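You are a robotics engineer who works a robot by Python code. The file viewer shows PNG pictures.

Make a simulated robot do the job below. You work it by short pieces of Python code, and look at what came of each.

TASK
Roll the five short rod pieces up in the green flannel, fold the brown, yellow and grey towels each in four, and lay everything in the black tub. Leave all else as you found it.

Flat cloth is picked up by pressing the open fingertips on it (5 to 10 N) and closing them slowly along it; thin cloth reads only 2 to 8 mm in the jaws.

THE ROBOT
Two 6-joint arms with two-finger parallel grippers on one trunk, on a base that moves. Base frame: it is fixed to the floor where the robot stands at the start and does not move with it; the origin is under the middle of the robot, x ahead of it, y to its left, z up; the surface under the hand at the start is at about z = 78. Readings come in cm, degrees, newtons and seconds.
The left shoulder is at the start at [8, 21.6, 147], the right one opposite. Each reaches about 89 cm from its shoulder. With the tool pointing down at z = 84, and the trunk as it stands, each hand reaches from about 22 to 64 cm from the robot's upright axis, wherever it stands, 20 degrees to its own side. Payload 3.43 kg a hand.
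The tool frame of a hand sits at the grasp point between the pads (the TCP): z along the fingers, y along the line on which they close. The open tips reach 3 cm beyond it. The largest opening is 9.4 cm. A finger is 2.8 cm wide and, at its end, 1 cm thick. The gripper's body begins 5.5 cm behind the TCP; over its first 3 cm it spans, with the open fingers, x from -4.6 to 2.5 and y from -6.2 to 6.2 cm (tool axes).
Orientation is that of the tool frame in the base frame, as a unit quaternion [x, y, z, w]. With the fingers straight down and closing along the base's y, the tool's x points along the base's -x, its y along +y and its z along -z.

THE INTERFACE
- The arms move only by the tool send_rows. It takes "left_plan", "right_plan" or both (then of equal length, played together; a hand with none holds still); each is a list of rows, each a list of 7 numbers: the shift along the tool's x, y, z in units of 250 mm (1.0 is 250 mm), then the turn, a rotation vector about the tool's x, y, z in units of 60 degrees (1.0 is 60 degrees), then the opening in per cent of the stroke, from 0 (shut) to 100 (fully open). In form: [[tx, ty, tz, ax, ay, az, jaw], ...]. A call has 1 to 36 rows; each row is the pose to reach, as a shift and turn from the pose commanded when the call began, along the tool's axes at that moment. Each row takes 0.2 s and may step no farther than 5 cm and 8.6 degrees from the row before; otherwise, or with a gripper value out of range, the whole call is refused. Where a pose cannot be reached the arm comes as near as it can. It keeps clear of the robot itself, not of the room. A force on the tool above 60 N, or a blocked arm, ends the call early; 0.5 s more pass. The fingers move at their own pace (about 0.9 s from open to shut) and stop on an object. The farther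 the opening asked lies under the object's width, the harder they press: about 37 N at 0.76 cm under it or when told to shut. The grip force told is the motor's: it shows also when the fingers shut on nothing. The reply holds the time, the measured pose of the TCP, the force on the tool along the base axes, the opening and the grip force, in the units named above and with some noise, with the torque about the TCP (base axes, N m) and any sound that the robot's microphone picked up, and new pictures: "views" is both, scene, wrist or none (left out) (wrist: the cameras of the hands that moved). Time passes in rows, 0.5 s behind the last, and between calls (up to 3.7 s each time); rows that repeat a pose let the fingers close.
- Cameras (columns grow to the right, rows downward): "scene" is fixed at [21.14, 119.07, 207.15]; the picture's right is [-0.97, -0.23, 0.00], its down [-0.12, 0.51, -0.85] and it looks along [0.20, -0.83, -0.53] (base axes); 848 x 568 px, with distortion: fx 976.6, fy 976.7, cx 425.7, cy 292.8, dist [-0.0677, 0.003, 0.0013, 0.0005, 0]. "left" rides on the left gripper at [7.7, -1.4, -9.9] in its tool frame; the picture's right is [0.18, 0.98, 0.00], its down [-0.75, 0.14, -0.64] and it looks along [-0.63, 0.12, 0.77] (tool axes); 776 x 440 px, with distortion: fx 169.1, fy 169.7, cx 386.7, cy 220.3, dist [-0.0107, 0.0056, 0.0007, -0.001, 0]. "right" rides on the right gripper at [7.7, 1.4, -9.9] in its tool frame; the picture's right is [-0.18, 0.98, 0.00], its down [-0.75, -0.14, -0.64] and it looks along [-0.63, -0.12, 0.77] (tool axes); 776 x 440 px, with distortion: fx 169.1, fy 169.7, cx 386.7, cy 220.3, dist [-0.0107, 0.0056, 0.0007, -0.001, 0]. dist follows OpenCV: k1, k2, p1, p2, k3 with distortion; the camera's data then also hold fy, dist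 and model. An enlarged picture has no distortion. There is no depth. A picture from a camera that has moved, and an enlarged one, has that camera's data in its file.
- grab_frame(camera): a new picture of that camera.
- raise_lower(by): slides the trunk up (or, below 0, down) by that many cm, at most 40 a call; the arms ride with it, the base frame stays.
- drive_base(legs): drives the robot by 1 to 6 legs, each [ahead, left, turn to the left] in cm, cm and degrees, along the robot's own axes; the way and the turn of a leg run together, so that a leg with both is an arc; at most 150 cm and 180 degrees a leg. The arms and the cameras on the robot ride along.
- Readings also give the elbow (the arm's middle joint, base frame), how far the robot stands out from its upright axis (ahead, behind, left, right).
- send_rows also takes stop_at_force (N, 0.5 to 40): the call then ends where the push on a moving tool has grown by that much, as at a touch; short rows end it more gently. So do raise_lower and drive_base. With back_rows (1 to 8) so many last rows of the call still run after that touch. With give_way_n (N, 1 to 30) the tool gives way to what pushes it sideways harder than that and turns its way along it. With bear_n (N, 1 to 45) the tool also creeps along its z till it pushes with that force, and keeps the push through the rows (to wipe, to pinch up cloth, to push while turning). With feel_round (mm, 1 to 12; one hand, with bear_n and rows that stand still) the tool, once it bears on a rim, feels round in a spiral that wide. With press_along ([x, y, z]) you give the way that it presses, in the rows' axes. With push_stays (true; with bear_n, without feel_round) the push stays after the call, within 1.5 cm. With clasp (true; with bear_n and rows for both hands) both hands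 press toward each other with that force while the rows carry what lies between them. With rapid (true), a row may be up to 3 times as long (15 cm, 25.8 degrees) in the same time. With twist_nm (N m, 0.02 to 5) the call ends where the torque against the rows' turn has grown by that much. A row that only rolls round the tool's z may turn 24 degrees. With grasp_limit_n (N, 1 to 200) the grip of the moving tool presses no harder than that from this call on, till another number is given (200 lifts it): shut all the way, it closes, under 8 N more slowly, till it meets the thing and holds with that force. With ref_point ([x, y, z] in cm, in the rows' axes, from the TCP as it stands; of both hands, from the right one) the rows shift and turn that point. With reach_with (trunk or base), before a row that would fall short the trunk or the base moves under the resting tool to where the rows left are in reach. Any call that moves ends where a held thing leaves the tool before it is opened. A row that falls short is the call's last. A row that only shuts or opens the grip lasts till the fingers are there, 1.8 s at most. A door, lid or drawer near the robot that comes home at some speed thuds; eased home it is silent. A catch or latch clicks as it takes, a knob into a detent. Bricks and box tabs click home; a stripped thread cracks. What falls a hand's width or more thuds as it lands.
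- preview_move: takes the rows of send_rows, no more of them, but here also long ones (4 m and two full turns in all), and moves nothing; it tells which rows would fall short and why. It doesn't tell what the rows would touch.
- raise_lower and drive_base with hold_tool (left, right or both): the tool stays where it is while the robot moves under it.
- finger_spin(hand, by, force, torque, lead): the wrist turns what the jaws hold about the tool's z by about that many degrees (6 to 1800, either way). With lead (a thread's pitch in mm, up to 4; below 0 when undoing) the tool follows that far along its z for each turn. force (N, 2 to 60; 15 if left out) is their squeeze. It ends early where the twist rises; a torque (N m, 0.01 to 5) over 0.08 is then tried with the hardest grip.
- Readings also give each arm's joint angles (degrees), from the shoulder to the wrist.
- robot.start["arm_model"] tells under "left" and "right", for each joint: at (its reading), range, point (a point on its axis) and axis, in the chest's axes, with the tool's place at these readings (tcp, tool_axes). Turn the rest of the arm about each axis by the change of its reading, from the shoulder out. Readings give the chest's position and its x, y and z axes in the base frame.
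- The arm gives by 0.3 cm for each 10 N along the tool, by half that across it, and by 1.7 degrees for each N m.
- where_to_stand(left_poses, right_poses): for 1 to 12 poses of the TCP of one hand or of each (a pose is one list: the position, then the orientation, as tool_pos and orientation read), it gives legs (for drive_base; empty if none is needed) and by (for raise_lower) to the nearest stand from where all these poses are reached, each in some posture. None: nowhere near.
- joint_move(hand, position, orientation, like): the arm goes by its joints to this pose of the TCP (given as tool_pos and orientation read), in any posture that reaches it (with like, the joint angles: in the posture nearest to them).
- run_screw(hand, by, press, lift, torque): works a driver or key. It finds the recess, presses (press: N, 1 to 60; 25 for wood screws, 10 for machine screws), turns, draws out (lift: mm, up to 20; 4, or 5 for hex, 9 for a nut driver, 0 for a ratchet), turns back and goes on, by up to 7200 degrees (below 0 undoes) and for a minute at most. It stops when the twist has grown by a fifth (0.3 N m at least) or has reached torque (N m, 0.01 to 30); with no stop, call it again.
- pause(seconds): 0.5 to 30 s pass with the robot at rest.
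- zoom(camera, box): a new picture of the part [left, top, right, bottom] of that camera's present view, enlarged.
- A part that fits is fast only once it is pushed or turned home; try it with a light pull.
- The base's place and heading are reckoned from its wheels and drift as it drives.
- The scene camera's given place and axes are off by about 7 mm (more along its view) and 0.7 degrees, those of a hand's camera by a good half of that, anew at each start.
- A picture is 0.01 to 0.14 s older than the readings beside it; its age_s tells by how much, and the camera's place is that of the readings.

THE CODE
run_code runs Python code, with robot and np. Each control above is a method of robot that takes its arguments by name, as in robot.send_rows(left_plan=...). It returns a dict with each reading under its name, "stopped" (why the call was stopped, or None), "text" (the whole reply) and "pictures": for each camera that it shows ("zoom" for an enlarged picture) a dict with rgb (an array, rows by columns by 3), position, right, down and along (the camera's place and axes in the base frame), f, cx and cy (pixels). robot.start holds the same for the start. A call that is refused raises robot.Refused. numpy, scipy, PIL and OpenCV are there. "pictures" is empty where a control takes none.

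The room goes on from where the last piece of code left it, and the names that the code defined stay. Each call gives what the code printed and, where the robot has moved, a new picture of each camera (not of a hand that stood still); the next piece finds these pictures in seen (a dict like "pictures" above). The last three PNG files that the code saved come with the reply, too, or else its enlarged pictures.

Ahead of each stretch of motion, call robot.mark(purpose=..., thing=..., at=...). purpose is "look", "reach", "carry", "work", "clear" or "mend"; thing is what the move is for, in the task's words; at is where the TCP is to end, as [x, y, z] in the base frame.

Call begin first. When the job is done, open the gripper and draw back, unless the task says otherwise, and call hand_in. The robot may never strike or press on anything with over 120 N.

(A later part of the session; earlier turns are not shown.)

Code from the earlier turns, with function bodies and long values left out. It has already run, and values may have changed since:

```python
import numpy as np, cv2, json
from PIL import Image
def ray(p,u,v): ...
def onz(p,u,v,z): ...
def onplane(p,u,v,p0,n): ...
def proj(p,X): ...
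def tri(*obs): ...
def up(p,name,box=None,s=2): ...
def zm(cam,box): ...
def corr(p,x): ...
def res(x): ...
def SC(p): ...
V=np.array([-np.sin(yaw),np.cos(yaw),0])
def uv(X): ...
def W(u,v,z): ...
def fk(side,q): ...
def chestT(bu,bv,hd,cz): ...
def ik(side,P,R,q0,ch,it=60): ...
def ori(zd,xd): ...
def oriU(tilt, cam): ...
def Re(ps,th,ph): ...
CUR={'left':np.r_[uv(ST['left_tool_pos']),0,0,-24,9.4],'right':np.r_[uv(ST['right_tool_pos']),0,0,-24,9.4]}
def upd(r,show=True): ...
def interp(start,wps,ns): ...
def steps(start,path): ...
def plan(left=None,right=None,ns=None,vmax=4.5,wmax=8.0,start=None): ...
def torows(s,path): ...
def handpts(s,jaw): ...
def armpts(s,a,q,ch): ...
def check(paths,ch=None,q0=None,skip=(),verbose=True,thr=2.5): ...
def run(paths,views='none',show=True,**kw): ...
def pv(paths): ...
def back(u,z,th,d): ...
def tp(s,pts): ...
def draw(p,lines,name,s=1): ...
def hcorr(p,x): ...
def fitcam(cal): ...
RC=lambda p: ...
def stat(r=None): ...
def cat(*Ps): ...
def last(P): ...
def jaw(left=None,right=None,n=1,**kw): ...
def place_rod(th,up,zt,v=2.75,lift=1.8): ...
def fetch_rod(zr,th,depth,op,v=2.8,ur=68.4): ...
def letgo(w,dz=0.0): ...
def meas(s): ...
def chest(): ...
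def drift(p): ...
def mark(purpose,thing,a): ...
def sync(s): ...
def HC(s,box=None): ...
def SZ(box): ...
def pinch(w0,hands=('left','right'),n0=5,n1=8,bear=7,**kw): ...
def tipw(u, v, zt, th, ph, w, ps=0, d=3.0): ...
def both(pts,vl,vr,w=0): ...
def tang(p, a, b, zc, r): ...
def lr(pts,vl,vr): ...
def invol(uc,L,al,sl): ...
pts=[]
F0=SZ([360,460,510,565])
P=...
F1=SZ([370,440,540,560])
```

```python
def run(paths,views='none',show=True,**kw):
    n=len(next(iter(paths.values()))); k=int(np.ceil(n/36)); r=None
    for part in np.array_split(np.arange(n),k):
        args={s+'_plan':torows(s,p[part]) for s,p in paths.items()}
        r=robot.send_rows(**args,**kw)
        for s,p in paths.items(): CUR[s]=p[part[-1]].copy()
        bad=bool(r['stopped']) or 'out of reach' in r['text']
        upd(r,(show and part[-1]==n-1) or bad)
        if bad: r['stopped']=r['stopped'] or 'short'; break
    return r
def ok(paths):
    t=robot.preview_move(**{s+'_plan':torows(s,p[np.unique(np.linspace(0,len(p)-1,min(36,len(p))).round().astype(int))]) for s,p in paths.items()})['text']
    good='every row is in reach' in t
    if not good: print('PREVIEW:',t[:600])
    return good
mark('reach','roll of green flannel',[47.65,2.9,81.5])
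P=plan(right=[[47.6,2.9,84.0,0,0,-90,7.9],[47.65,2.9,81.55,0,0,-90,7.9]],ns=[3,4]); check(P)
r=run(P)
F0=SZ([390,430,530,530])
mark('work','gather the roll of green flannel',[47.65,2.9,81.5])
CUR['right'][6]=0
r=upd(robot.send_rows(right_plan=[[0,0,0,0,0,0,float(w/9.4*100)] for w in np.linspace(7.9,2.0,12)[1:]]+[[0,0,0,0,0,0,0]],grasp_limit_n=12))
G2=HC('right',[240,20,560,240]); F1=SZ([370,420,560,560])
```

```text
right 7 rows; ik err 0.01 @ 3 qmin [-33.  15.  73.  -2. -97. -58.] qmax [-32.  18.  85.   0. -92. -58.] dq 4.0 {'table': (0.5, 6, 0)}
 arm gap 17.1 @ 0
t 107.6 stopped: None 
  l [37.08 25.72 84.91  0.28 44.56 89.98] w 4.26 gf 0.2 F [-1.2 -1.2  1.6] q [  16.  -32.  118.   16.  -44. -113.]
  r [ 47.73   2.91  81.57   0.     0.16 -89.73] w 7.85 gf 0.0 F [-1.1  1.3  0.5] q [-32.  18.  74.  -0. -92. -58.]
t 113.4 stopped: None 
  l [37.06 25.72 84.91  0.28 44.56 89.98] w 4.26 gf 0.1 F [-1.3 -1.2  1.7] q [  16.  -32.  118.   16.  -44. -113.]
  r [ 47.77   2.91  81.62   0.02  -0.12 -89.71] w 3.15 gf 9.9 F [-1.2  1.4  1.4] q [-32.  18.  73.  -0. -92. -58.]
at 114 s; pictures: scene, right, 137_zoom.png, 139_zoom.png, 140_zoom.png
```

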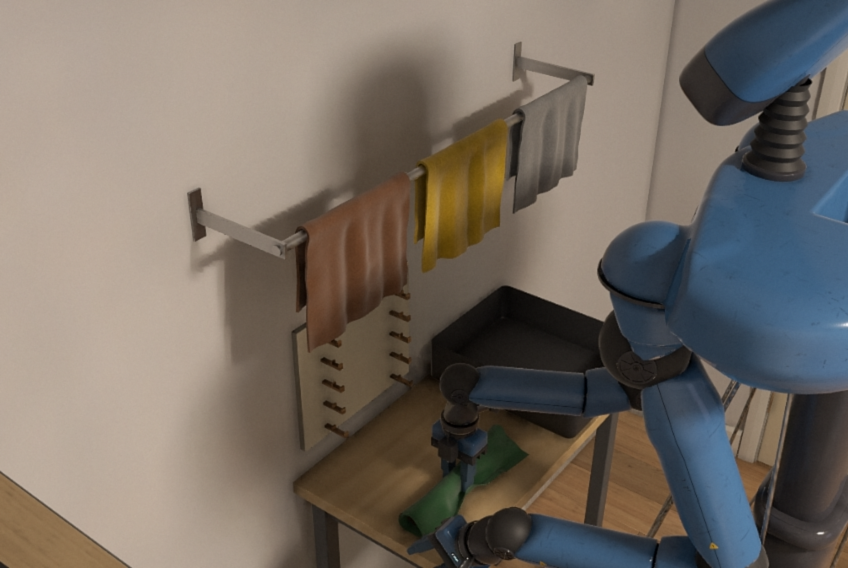

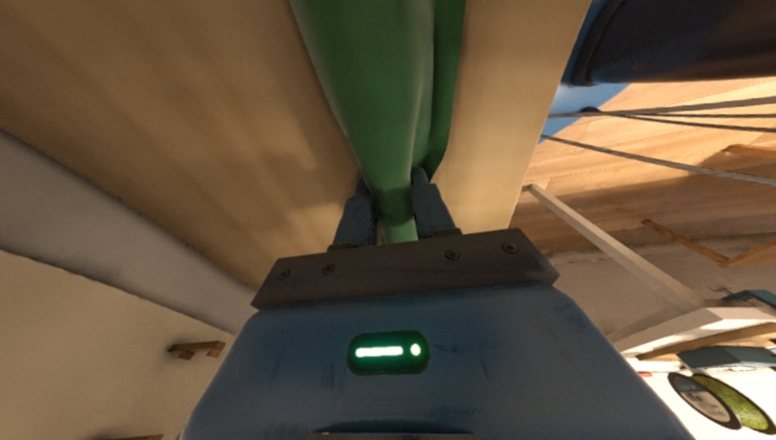

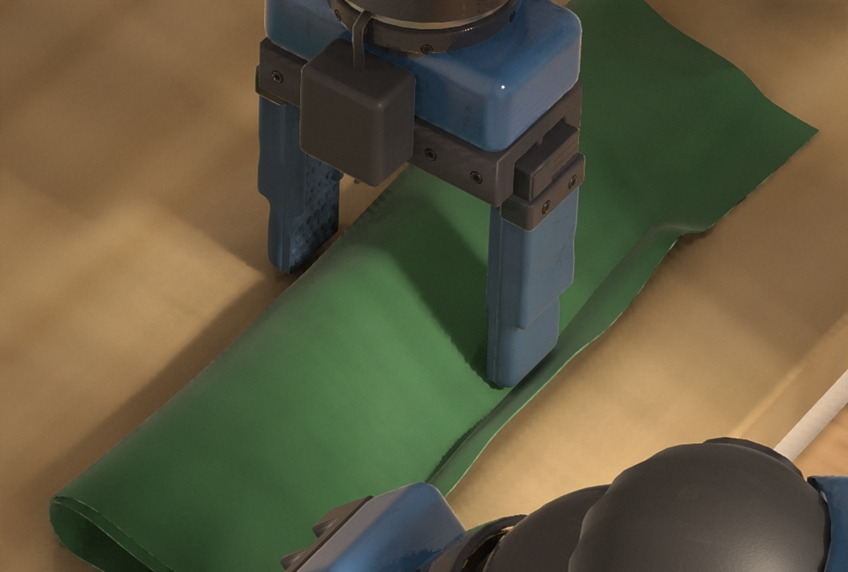

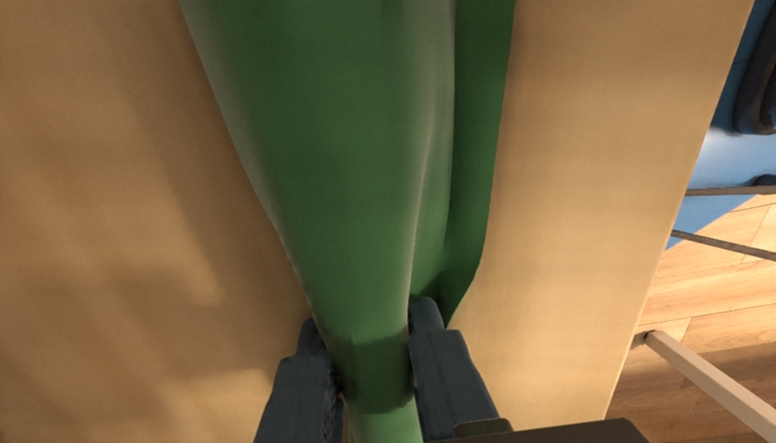

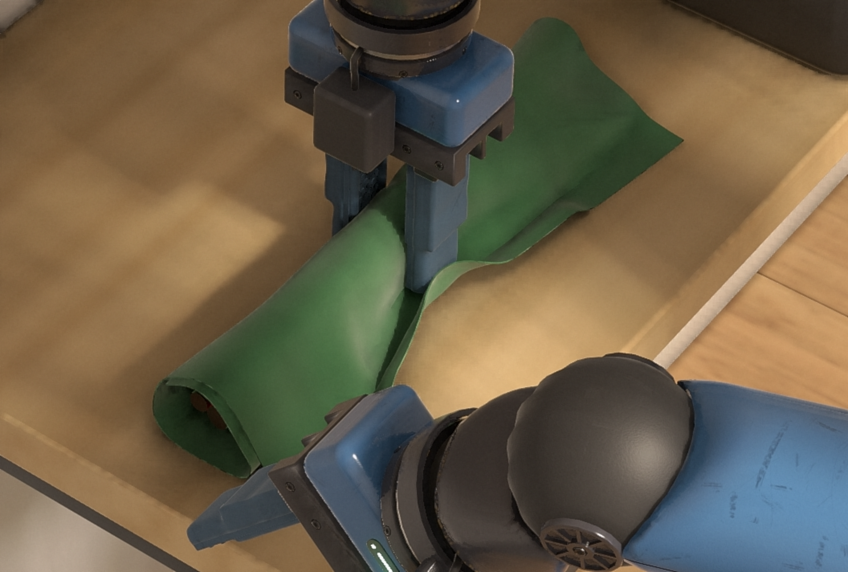

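```python
mark('carry','roll of green flannel',[54.4,-42,82])
P=plan(right=[[47.9,2.5,86,0,3,-90,0],[47.5,-1,92,-15,20,-90,0]],ns=[5,5]); check(P)
r=run(P)
G2=HC('right',[200,0,600,260]); F1=SZ([380,390,580,540]); F2=SZ([420,275,620,445])
```

```text
right 10 rows; ik err 0.0 @ 0 qmin [-34.   8.  74. -15. -99. -59.] qmax [-32.  18. 104.   0. -92. -45.] dq 6.0 {'table': (0.9, 0, 7)}
 arm gap 17.4 @ 1
t 115.4 stopped: stopped in row 7 (right hand): the held thing left the tool; the commanded pose is now the measured one 
  l [37.06 25.71 84.92  0.28 44.56 89.98] w 4.26 gf 0.0 F [-1.3 -1.   1.7] q [  16.  -32.  118.   16.  -44. -113.]
  r [ 47.83   2.06  87.14 -10.09   5.38 -98.66] w 1.4 gf 0.0 F [ 1.2 -0.8 -0.2] q [-32.  15.  88.  -3. -98. -57.]
at 116 s; pictures: scene, right, 143_zoom.png, 144_zoom.png, 145_zoom.png
```

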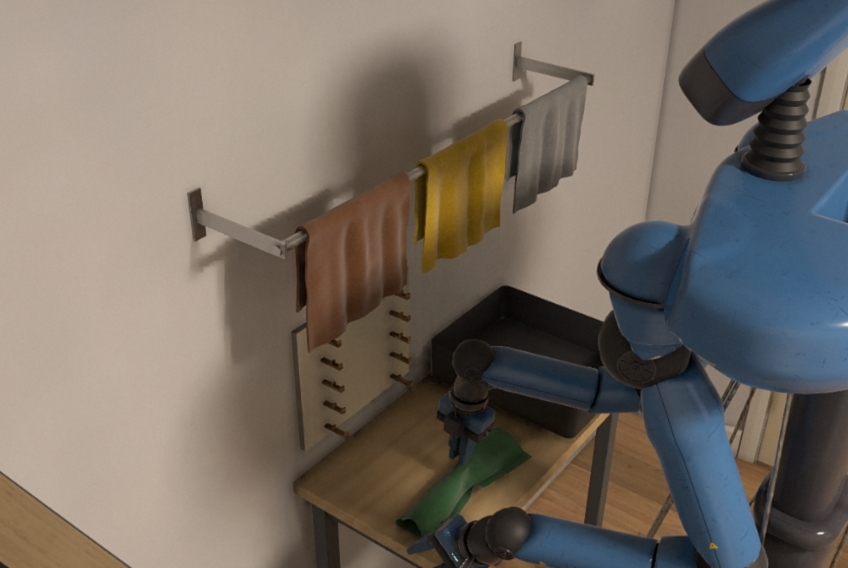

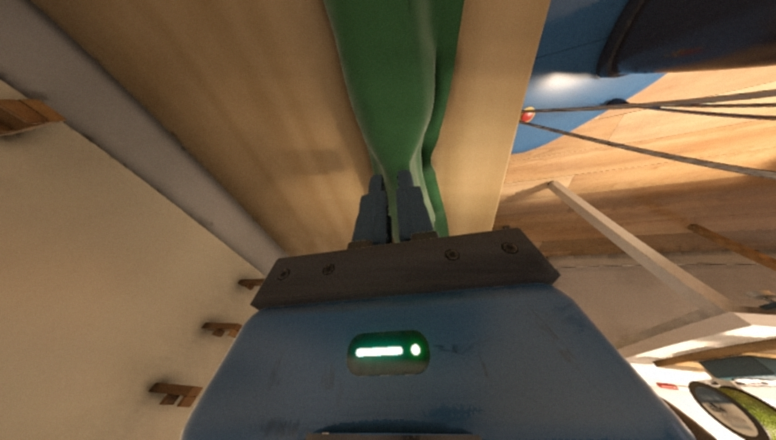

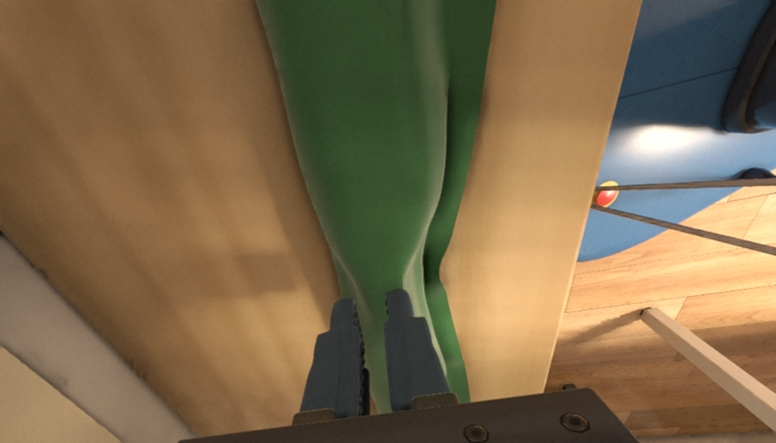

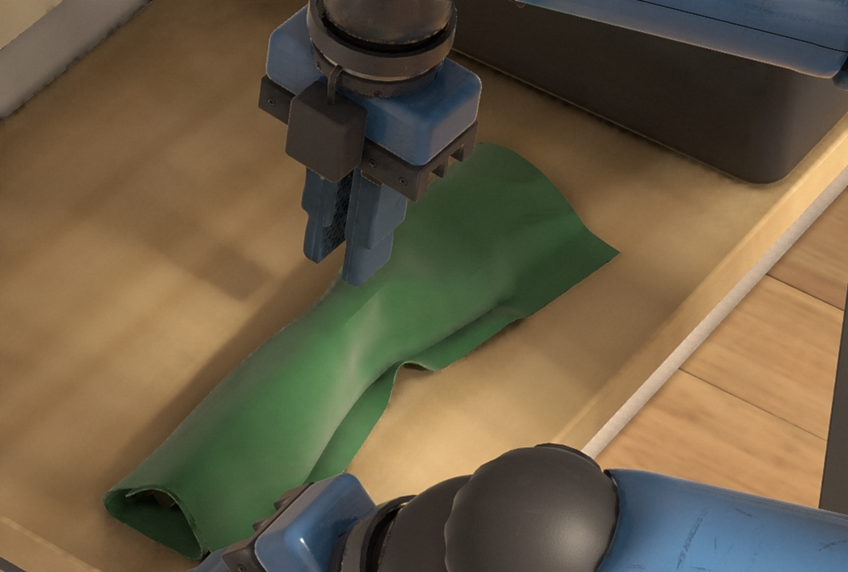

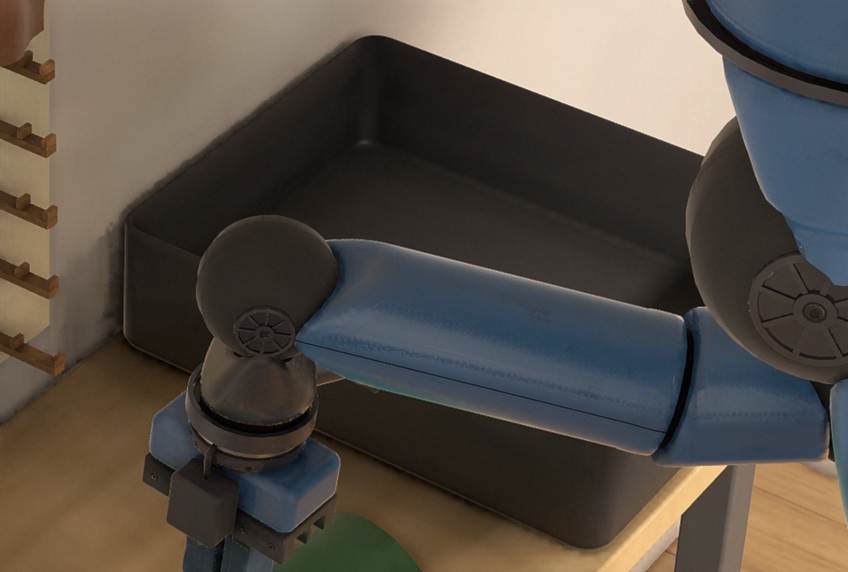

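```python
F3=SZ([385,495,455,545]); G1=HC('left',[350,180,440,270]); G2=HC('right',[280,0,520,240])
print('far side',[tang(F1,a,b,79.5,1.4) for a,b in[(160,447),(240,365),(320,295)]])
print('tail',[uv(onz(F1,a,b,78.4)).round(1) for a,b in[(350,468),(437,370),(525,318),(618,252)]])
print('tub',[uv(onz(F2,a,b,88)).round(1) for a,b in[(372,36),(250,120),(128,215),(550,95),(700,155),(200,255)]],[uv(onz(F2,a,b,78.4)).round(1) for a,b in[(368,143),(520,200),(680,265),(270,215)]],[uv(onz(F2,a,b,78.0)).round(1) for a,b in[(130,340),(190,372),(570,546),(400,468),(610,540),(670,485)]])
```

```text
far side [(np.float64(48.69), np.float64(14.4)), (np.float64(49.03), np.float64(7.5)), (np.float64(48.86), np.float64(0.9))]
tail [array([42.9,  9. , 78.4]), array([43.4,  0.8, 78.4]), array([42. , -5.1, 78.4]), array([ 40.9, -12.2,  78.4])]
tub [array([ 72. , -49.5,  88. ]), array([ 72.6, -35.4,  88. ]), array([ 72.4, -21.5,  88. ]), array([ 58.3, -50.5,  88. ]), array([ 46.8, -50.2,  88. ]), array([ 66.2, -20.7,  88. ])] [array([ 72.4, -50.4,  78.4]), array([ 60.1, -50.9,  78.4]), array([ 47.5, -50.9,  78.4]), array([ 72.8, -38.7,  78.4])] [array([ 72.2, -21.7,  78. ]), array([ 67.1, -21.3,  78. ]), array([ 38.9, -21.5,  78. ]), array([ 51. , -21.4,  78. ]), array([ 37.3, -23.4,  78. ]), array([ 36.9, -30.3,  78. ])]
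at 116 s; pictures: 147_zoom.png, 148_zoom.png, 149_zoom.png
```

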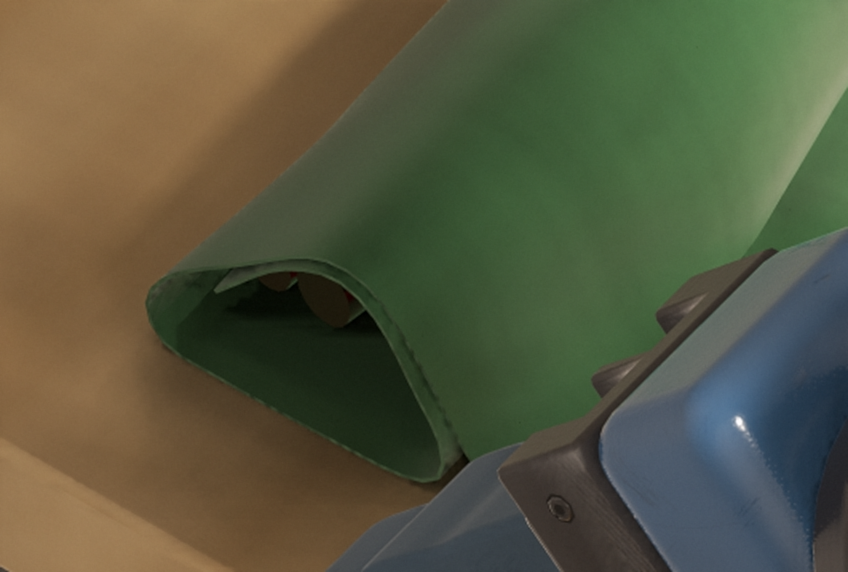

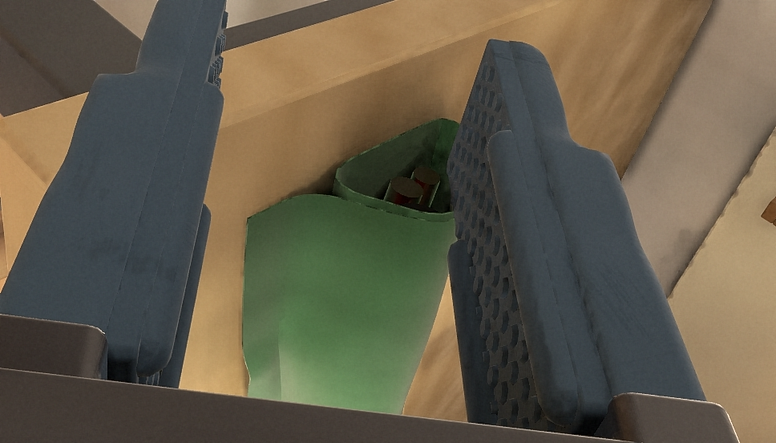

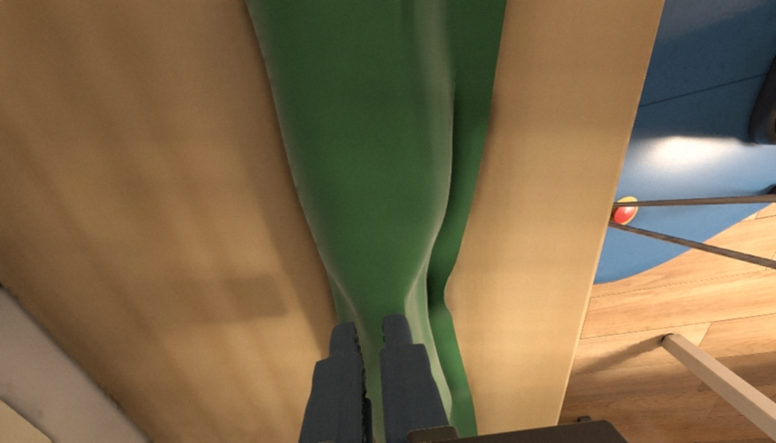

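```python
mark('mend','roll of green flannel',[47.7,2.8,81.3])
CUR['right'][3:6]=[0,CUR['right'][4],-90]; sync('right')
P=plan(right=[[47.7,2.6,86.2,0,0,-90,6.6],[47.7,2.8,81.3,0,0,-90,6.6]],ns=[3,6]); check(P)
r=run(P,stop_at_force=8)
CUR['right'][6]=0
r=upd(robot.send_rows(right_plan=[[0,0,0,0,0,0,float(w/9.4*100)] for w in np.linspace(6.6,1.5,7)[1:]]+[[0,0,0,0,0,0,0]],grasp_limit_n=28))
F1=SZ([380,430,540,550]); G1=HC('left',[350,180,440,270]); G2=HC('right',[240,20,560,240])
```

```text
right 9 rows; ik err 0.01 @ 3 qmin [ -32.   16.   73.   -2. -100.  -59.] qmax [-31.  18.  87.   0. -91. -58.] dq 3.0 {'table': (0.3, 8, 0)}
 arm gap 17.4 @ 6
t 118.9 stopped: None 
  l [37.08 25.71 84.91  0.37 44.58 90.14] w 4.26 gf 0.0 F [-1.3 -1.   1.7] q [  16.  -32.  118.   16.  -44. -113.]
  r [ 47.73   2.81  81.26  -0.01  -0.1  -89.74] w 6.6 gf 0.1 F [ 0.2 -1.4 -1. ] q [-32.  18.  73.   0. -91. -58.]
t 127.0 stopped: None 
  l [37.08 25.71 84.9   0.37 44.58 90.14] w 4.26 gf 0.1 F [-0.6 -0.3  1.3] q [  16.  -32.  118.   16.  -44. -113.]
  r [ 47.78   2.79  81.38  -0.01  -0.1  -90.  ] w 2.6 gf 23.2 F [-0.2  0.2  1.6] q [-32.  18.  73.   0. -92. -58.]
at 127 s; pictures: scene, right, 152_zoom.png, 153_zoom.png, 154_zoom.png
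```

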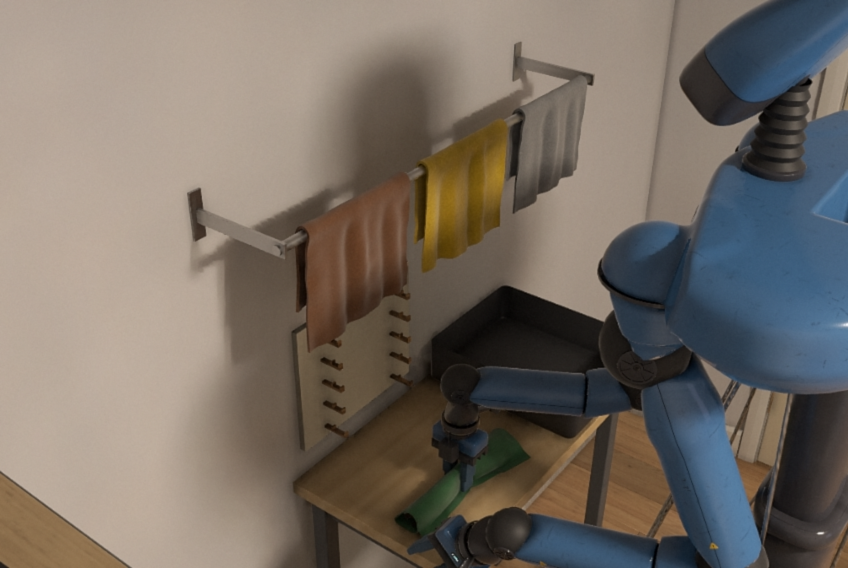

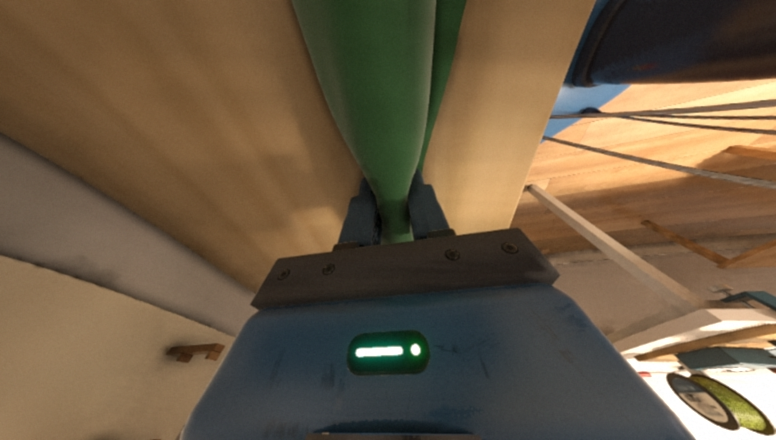

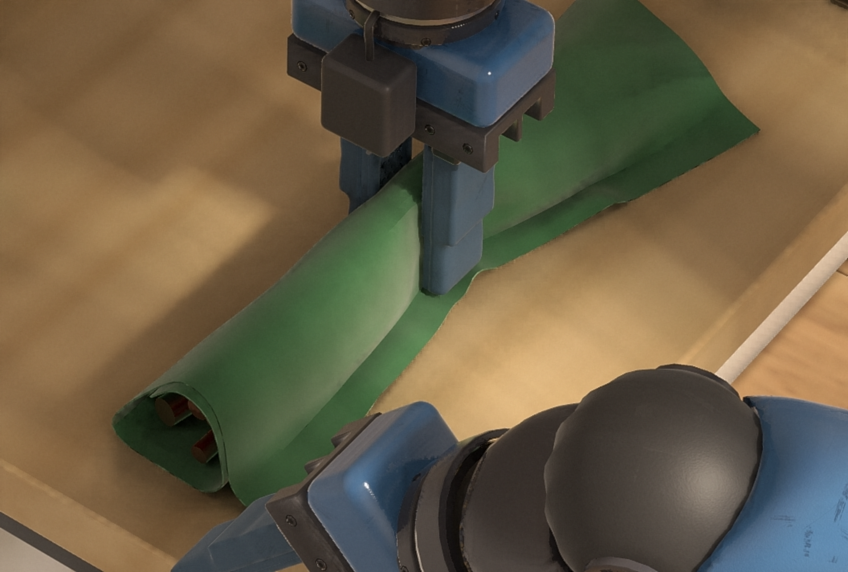

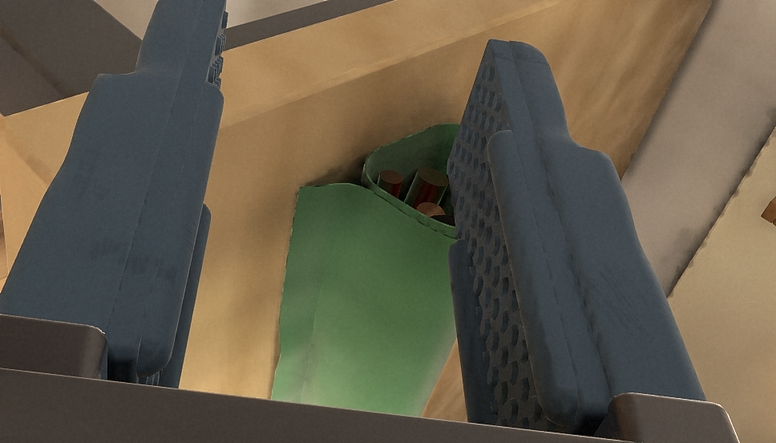

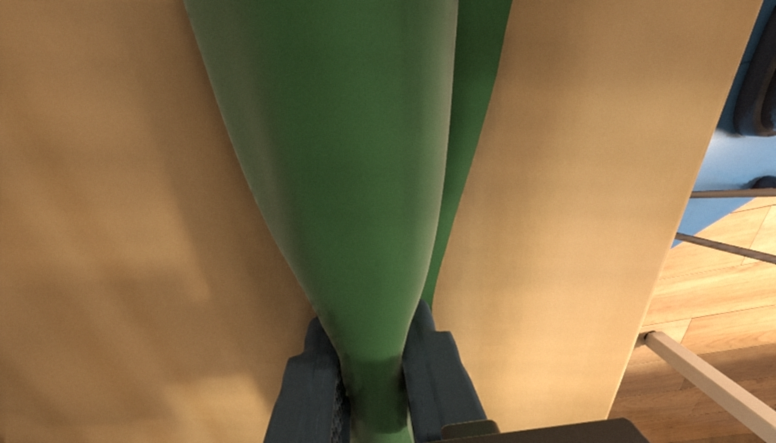

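```python
def bright(p,name,g=0.55,box=None,s=1):
    im=(255*(p['rgb']/255.)**g).astype(np.uint8); im=Image.fromarray(im)
    if box: im=im.crop(box)
    im.resize((int(im.width*s),int(im.height*s)),Image.BICUBIC).save(name)
F3=SZ([392,505,432,540]); G1=HC('left',[380,198,420,232]); GR=HC('right')
bright(F3,'a.png'); bright(G1,'b.png'); bright(GR,'c.png',s=1.5)
```

```text
at 127 s; pictures: a.png, b.png, c.png
```

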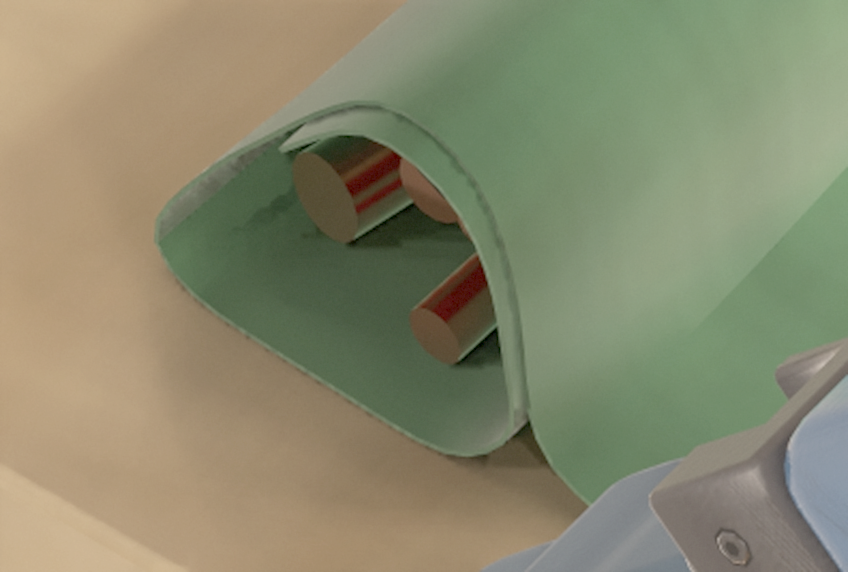

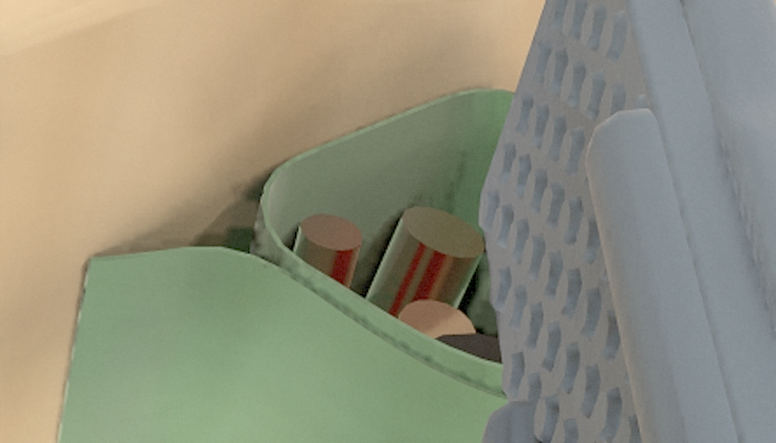

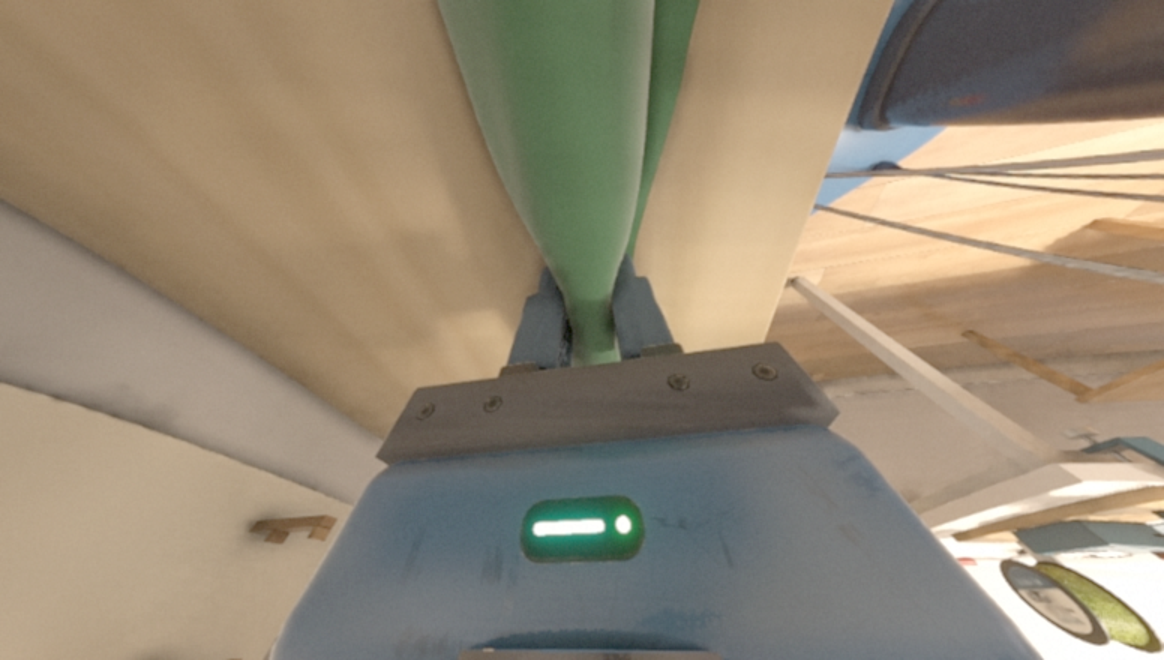

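```python
mark('carry','roll of green flannel',[54.4,-42,82])
P=plan(right=[[47.75,2.8,82.6,0,0,-90,0],[47.6,2.2,87.5,0,6,-90,0]],ns=[5,7]); check(P)
r=run(P)
F1=SZ([380,410,560,550]); G1=HC('left',[350,190,470,290]); G2=HC('right',[240,0,560,240])
```

```text
right 12 rows; ik err 0.01 @ 10 qmin [-33.  15.  73.  -3. -99. -59.] qmax [-32.  18.  89.   0. -92. -58.] dq 3.0 {'table': (0.4, 0, 37)}
 arm gap 17.4 @ 5
t 130.0 stopped: None 
  l [37.09 25.72 84.9   0.28 44.56 89.99] w 4.26 gf 0.1 F [-0.6 -0.3  1.3] q [  16.  -32.  118.   16.  -44. -113.]
  r [ 47.6    2.23  87.45  -0.53   5.76 -90.4 ] w 2.52 gf 21.1 F [ 1.3 -0.1 -2.9] q [-33.  15.  89.  -3. -99. -58.]
at 130 s; pictures: scene, right, 160_zoom.png, 161_zoom.png, 162_zoom.png
```

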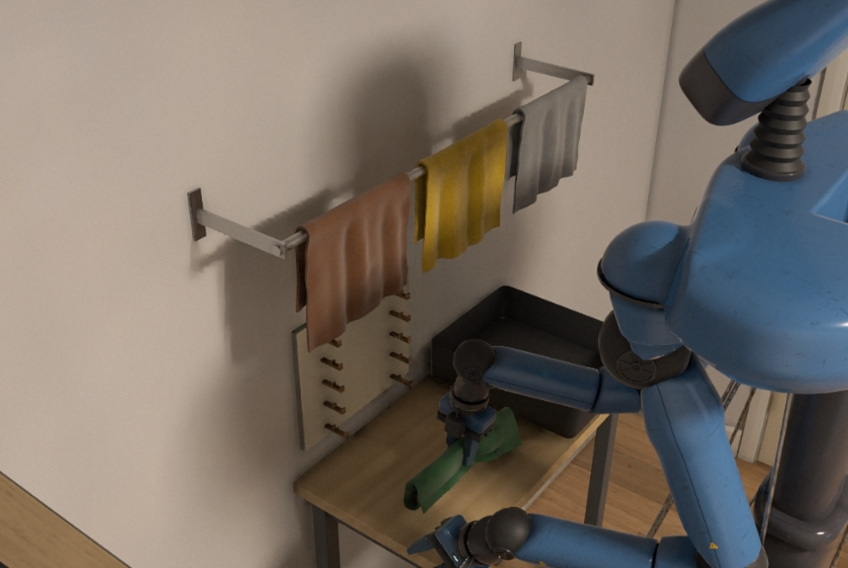

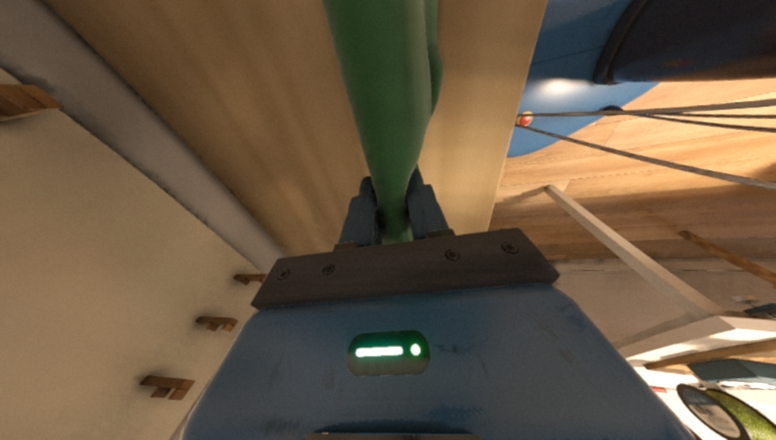

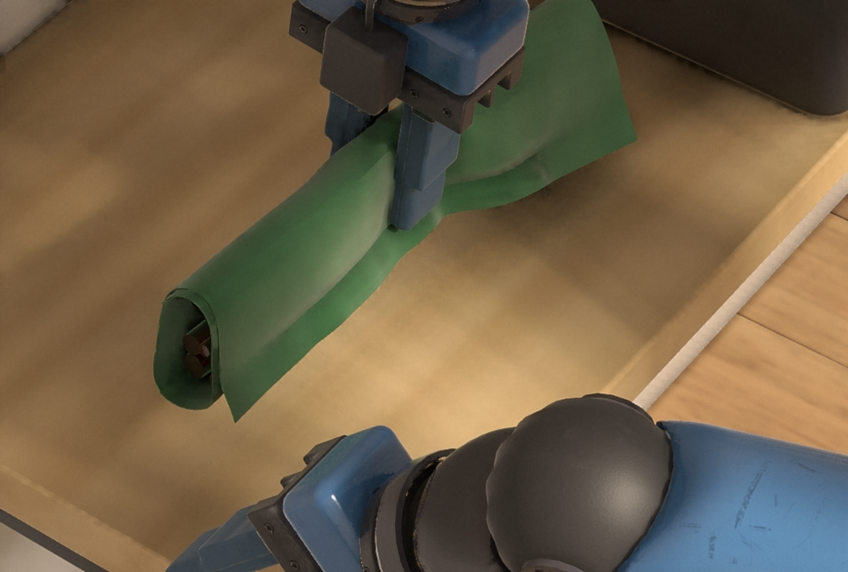

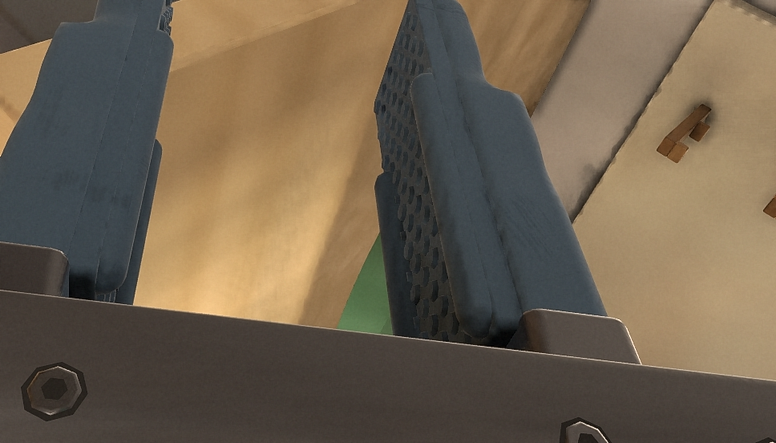

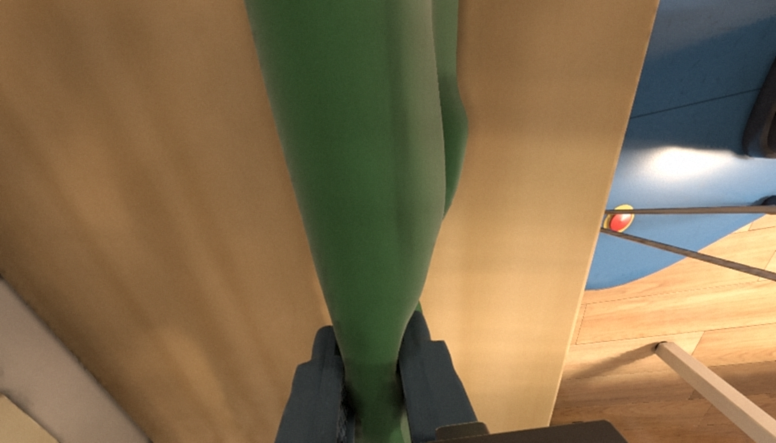

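```python
F3=SZ([392,474,436,516]); bright(F3,'a.png')
print(uv(onplane(F3,424,286,W(0,17.9,0),V)), F3['f']/np.linalg.norm(W(47.6,18,85)-F3['position']))
```

```text
[46.85 17.9  87.37] 75.39283959043011
at 134 s; pictures: a.png
```

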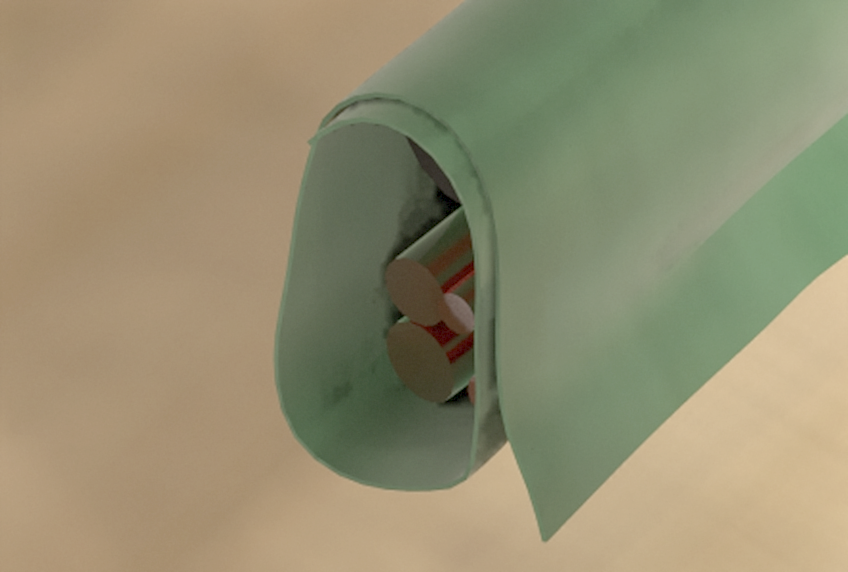

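```python
tr=[(309,143),(335,124),(370,119),(410,136),(450,182),(473,230),(477,330),(474,440),(468,478),(430,490),(380,487),(330,467),(292,430),(277,370),(285,300),(298,210),(312,145),(325,115),(360,95),(410,102),(455,135),(487,195),(497,290),(503,410),(520,475),(544,540)]
C=np.array([uv(onplane(F3,a,b,W(0,17.9,0),V)) for a,b in tr])[:,[0,2]]
print(C.round(1).tolist()); print('length',np.linalg.norm(np.diff(C,axis=0),axis=1).sum())
for n,(a,b) in dict(r3=(415,290),r4=(420,360),r1=(455,313),r2=(485,390),h=(470,150)).items():
    X=uv(onplane(F3,a,b,W(0,16.2,0),V))[[0,2]]; an=np.unwrap(np.arctan2(*(C-X)[:,::-1].T)); print(n,X.round(1),round((an[-1]-an[0])/2/np.pi,2))
```

```text
[[48.7, 88.8], [48.3, 89.3], [47.7, 89.7], [47.1, 89.8], [46.4, 89.4], [46.1, 88.8], [46.0, 87.1], [46.0, 85.2], [46.1, 84.4], [46.7, 83.9], [47.6, 83.4], [48.4, 83.3], [49.0, 83.6], [49.3, 84.5], [49.1, 85.8], [48.9, 87.5], [48.7, 88.8], [48.5, 89.4], [47.9, 90.1], [47.1, 90.4], [46.4, 90.3], [45.8, 89.5], [45.7, 88.0], [45.6, 86.0], [45.3, 85.0], [44.9, 84.1]]
length 26.138224742944676
r3 [48.3 85.2] 1.32
r4 [48.2 84. ] 1.26
r1 [47.6 85.1] 1.35
r2 [47.1 84.1] 1.3
h [47.4 88.1] 1.59
at 134 s; pictures: none, as the robot has not moved
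```

```python
mark('mend','roll of green flannel, to wind it tighter',[48.5,2.8,81.4])
P=plan(right=[[47.0,2.7,84.3,0,0,-90,0],[48.5,2.8,81.4,0,-3,-90,0]],ns=[5,6]); check(P)
r=run(P)
r=upd(robot.send_rows(right_plan=[[0,0,0,0,0,0,float(w/9.4*100)] for w in(3.2,4.4)])); CUR['right'][6]=4.4
P=plan(right=[[48.6,2.6,87.3,0,0,-90,4.4],[44.5,-6.0,86.5,0,0,-90,1.8]],left=[[40,22,86,0,30,90,3.5],[43.5,12.3,86.5,0,0,90,1.8]],ns=[5,6]); check(P)
if ok(P): r=run(P)
G1=HC('left',[290,40,530,240]); G2=HC('right',[260,20,520,240]); F3=SZ([385,490,455,550])
```

```text
right 11 rows; ik err 0.01 @ 1 qmin [-33.  15.  69.  -3. -99. -60.] qmax [-31.  21.  88.   2. -93. -58.] dq 3.0 {'table': (0.4, 10, 31)}
 arm gap 17.2 @ 4
t 136.3 stopped: None 
  l [36.93 25.7  84.94  0.44 44.76 90.15] w 4.26 gf 0.1 F [-1.1 -0.   1.5] q [  16.  -32.  118.   16.  -43. -113.]
  r [ 48.38   2.88  82.07  -0.15  -2.67 -90.46] w 2.5 gf 28.8 F [-3.1 -0.7 14.3] q [-31.  21.  70.   1. -93. -60.]
t 138.3 stopped: None 
  l [37.09 25.72 84.91  0.28 44.56 89.99] w 4.26 gf 0.0 F [-1.   0.3  1.7] q [  16.  -32.  118.   16.  -44. -113.]
  r [ 48.6    2.84  82.12  -0.17  -2.58 -90.38] w 4.39 gf 0.4 F [ 0.8 -0.8  0. ] q [-31.  21.  71.   1. -94. -60.]
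left 11 rows; ik err 0.0 @ 6 qmin [ -14.  -32.  104.   -2. -106. -110.] qmax [ 15.   2. 120.  14. -45. -75.] dq 9.0 {}
right 11 rows; ik err 0.01 @ 5 qmin [ -31.    7.   72.    0. -105.  -67.] qmax [-23.  21.  98.   1. -94. -59.] dq 4.0 {'table': (1.5, 0, 37)}
 arm gap 9.0 @ 7
t 141.4 stopped: None 
  l [43.5  12.24 86.48  0.02  0.12 90.03] w 1.87 gf 0.1 F [-0.6  0.2 -0.3] q [ -15.    2.  104.   -0. -106.  -75.]
  r [ 44.29  -6.09  85.75  -0.    -0.1  -90.06] w 1.69 gf 0.0 F [ 1.1  0.7 -1. ] q [ -23.    6.   97.    0. -104.  -67.]
at 141 s; pictures: scene, right, left, 169_zoom.png, 170_zoom.png, 171_zoom.png
```

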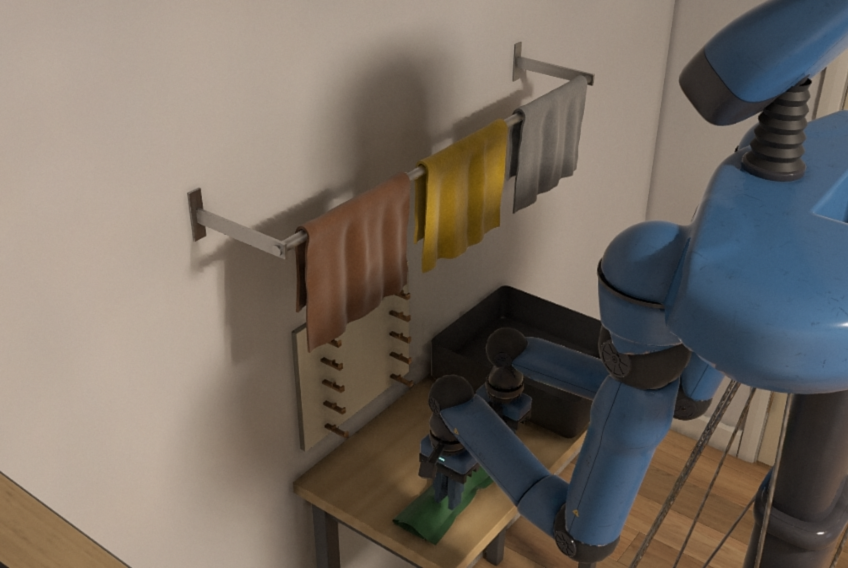

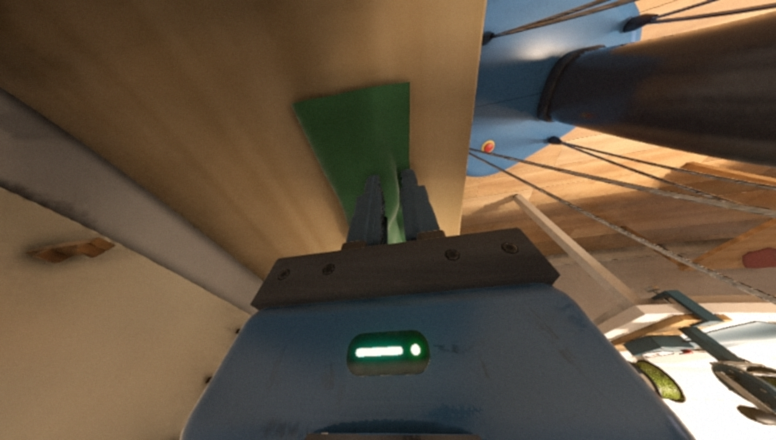

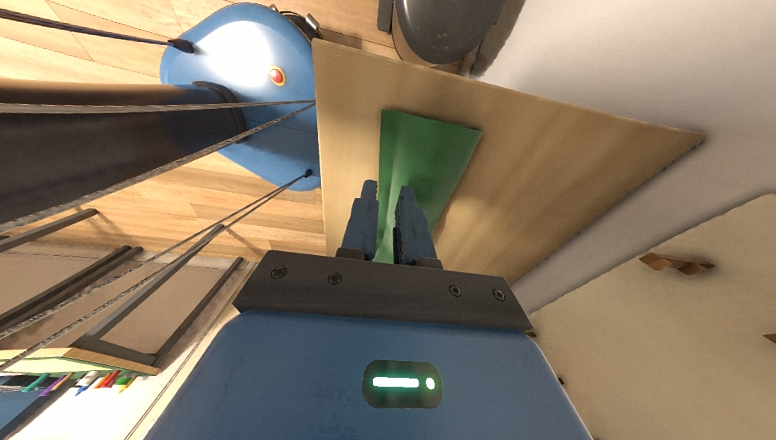

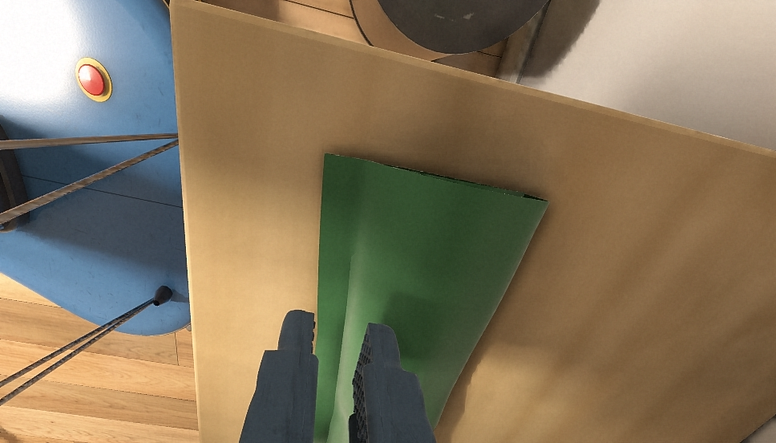

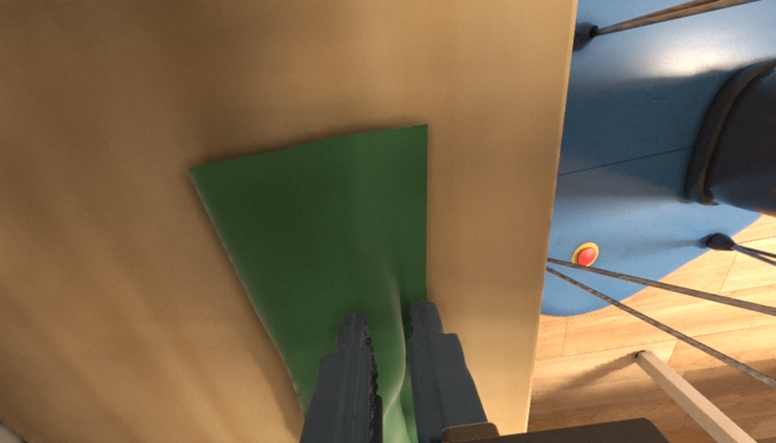

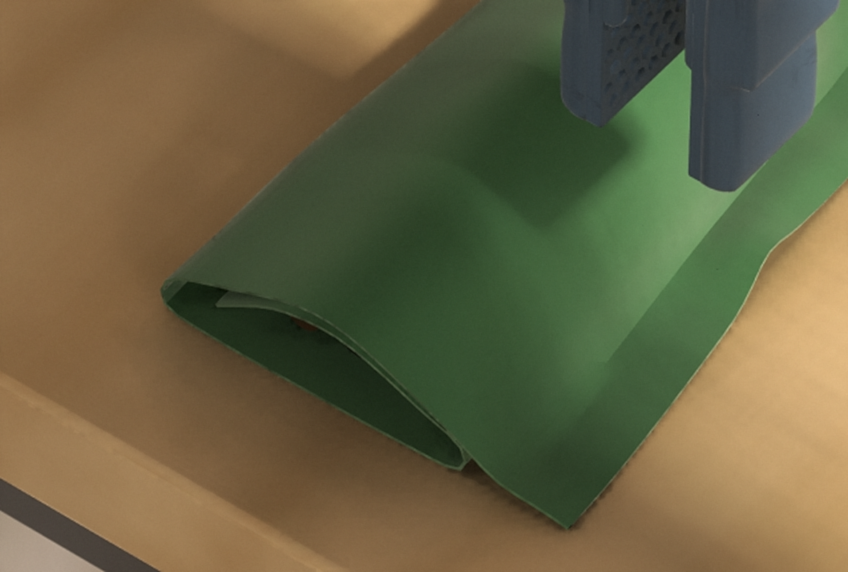

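```python
print([uv(onplane(F3,a,b,W(0,18.2,0),V)).round(2) for a,b in[(161,295),(218,303),(300,305),(462,468),(569,528)]])
print('tail S',[uv(onz(F3,a,b,78.3)).round(2)[:2] for a,b in[(569,528),(650,430),(730,330),(770,250),(840,190)]],'foot',[uv(onz(F3,a,b,78.4)).round(2)[:2] for a,b in[(610,360),(690,255)]])
print('tail L',[uv(onz(G1,a,b,78.3)).round(2)[:2] for a,b in[(325,154),(319,260),(316,340),(315,430)]],'foot',[uv(onz(G1,a,b,78.4)).round(2)[:2] for a,b in[(350,270),(341,350),(332,430)]],'far',[uv(onz(G1,a,b,78.8)).round(2)[:2] for a,b in[(547,201),(495,305),(440,420)]])
print('tail R',[uv(onz(G2,a,b,78.3)).round(2)[:2] for a,b in[(427,125),(427,220),(426,295),(413,400)]],'foot',[uv(onz(G2,a,b,78.4)).round(2)[:2] for a,b in[(398,270),(404,320)]],'far',[uv(onz(G2,a,b,78.8)).round(2)[:2] for a,b in[(190,170),(245,300),(298,400)]])
bright(G2,'a.png',box=(200,100,560,443),s=2.5); bright(G1,'b.png',box=(230,120,590,443),s=2.5)
```

```text
[array([51.57, 18.2 , 78.42]), array([50.17, 18.2 , 79.07]), array([48.19, 18.2 , 80.24]), array([44.33, 18.2 , 78.39]), array([41.83, 18.2 , 78.41])]
tail S [array([41.89, 18.11]), array([42.15, 15.2 ]), array([42.46, 12.18]), array([43.08,  9.99]), array([42.94,  7.85])] foot [array([43.76, 14.29]), array([44.17, 11.13])]
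tail L [array([41.99, 17.94]), array([42.41, 13.68]), array([42.92,  9.31]), array([43.9 ,  2.41])] foot [array([43.95, 13.52]), array([44.4 ,  8.99]), array([45.01,  2.72])] far [array([51.46, 18.07]), array([51.44, 13.27]), array([51.55,  5.27])]
tail R [array([ 41.89, -12.53]), array([42.22, -9.16]), array([42.62, -5.62]), array([44.17,  1.38])] foot [array([43.87, -7.21]), array([43.95, -4.48])] far [array([ 51.61, -12.91]), array([51.83, -7.31]), array([51.41, -0.43])]
at 141 s; pictures: a.png, b.png
```

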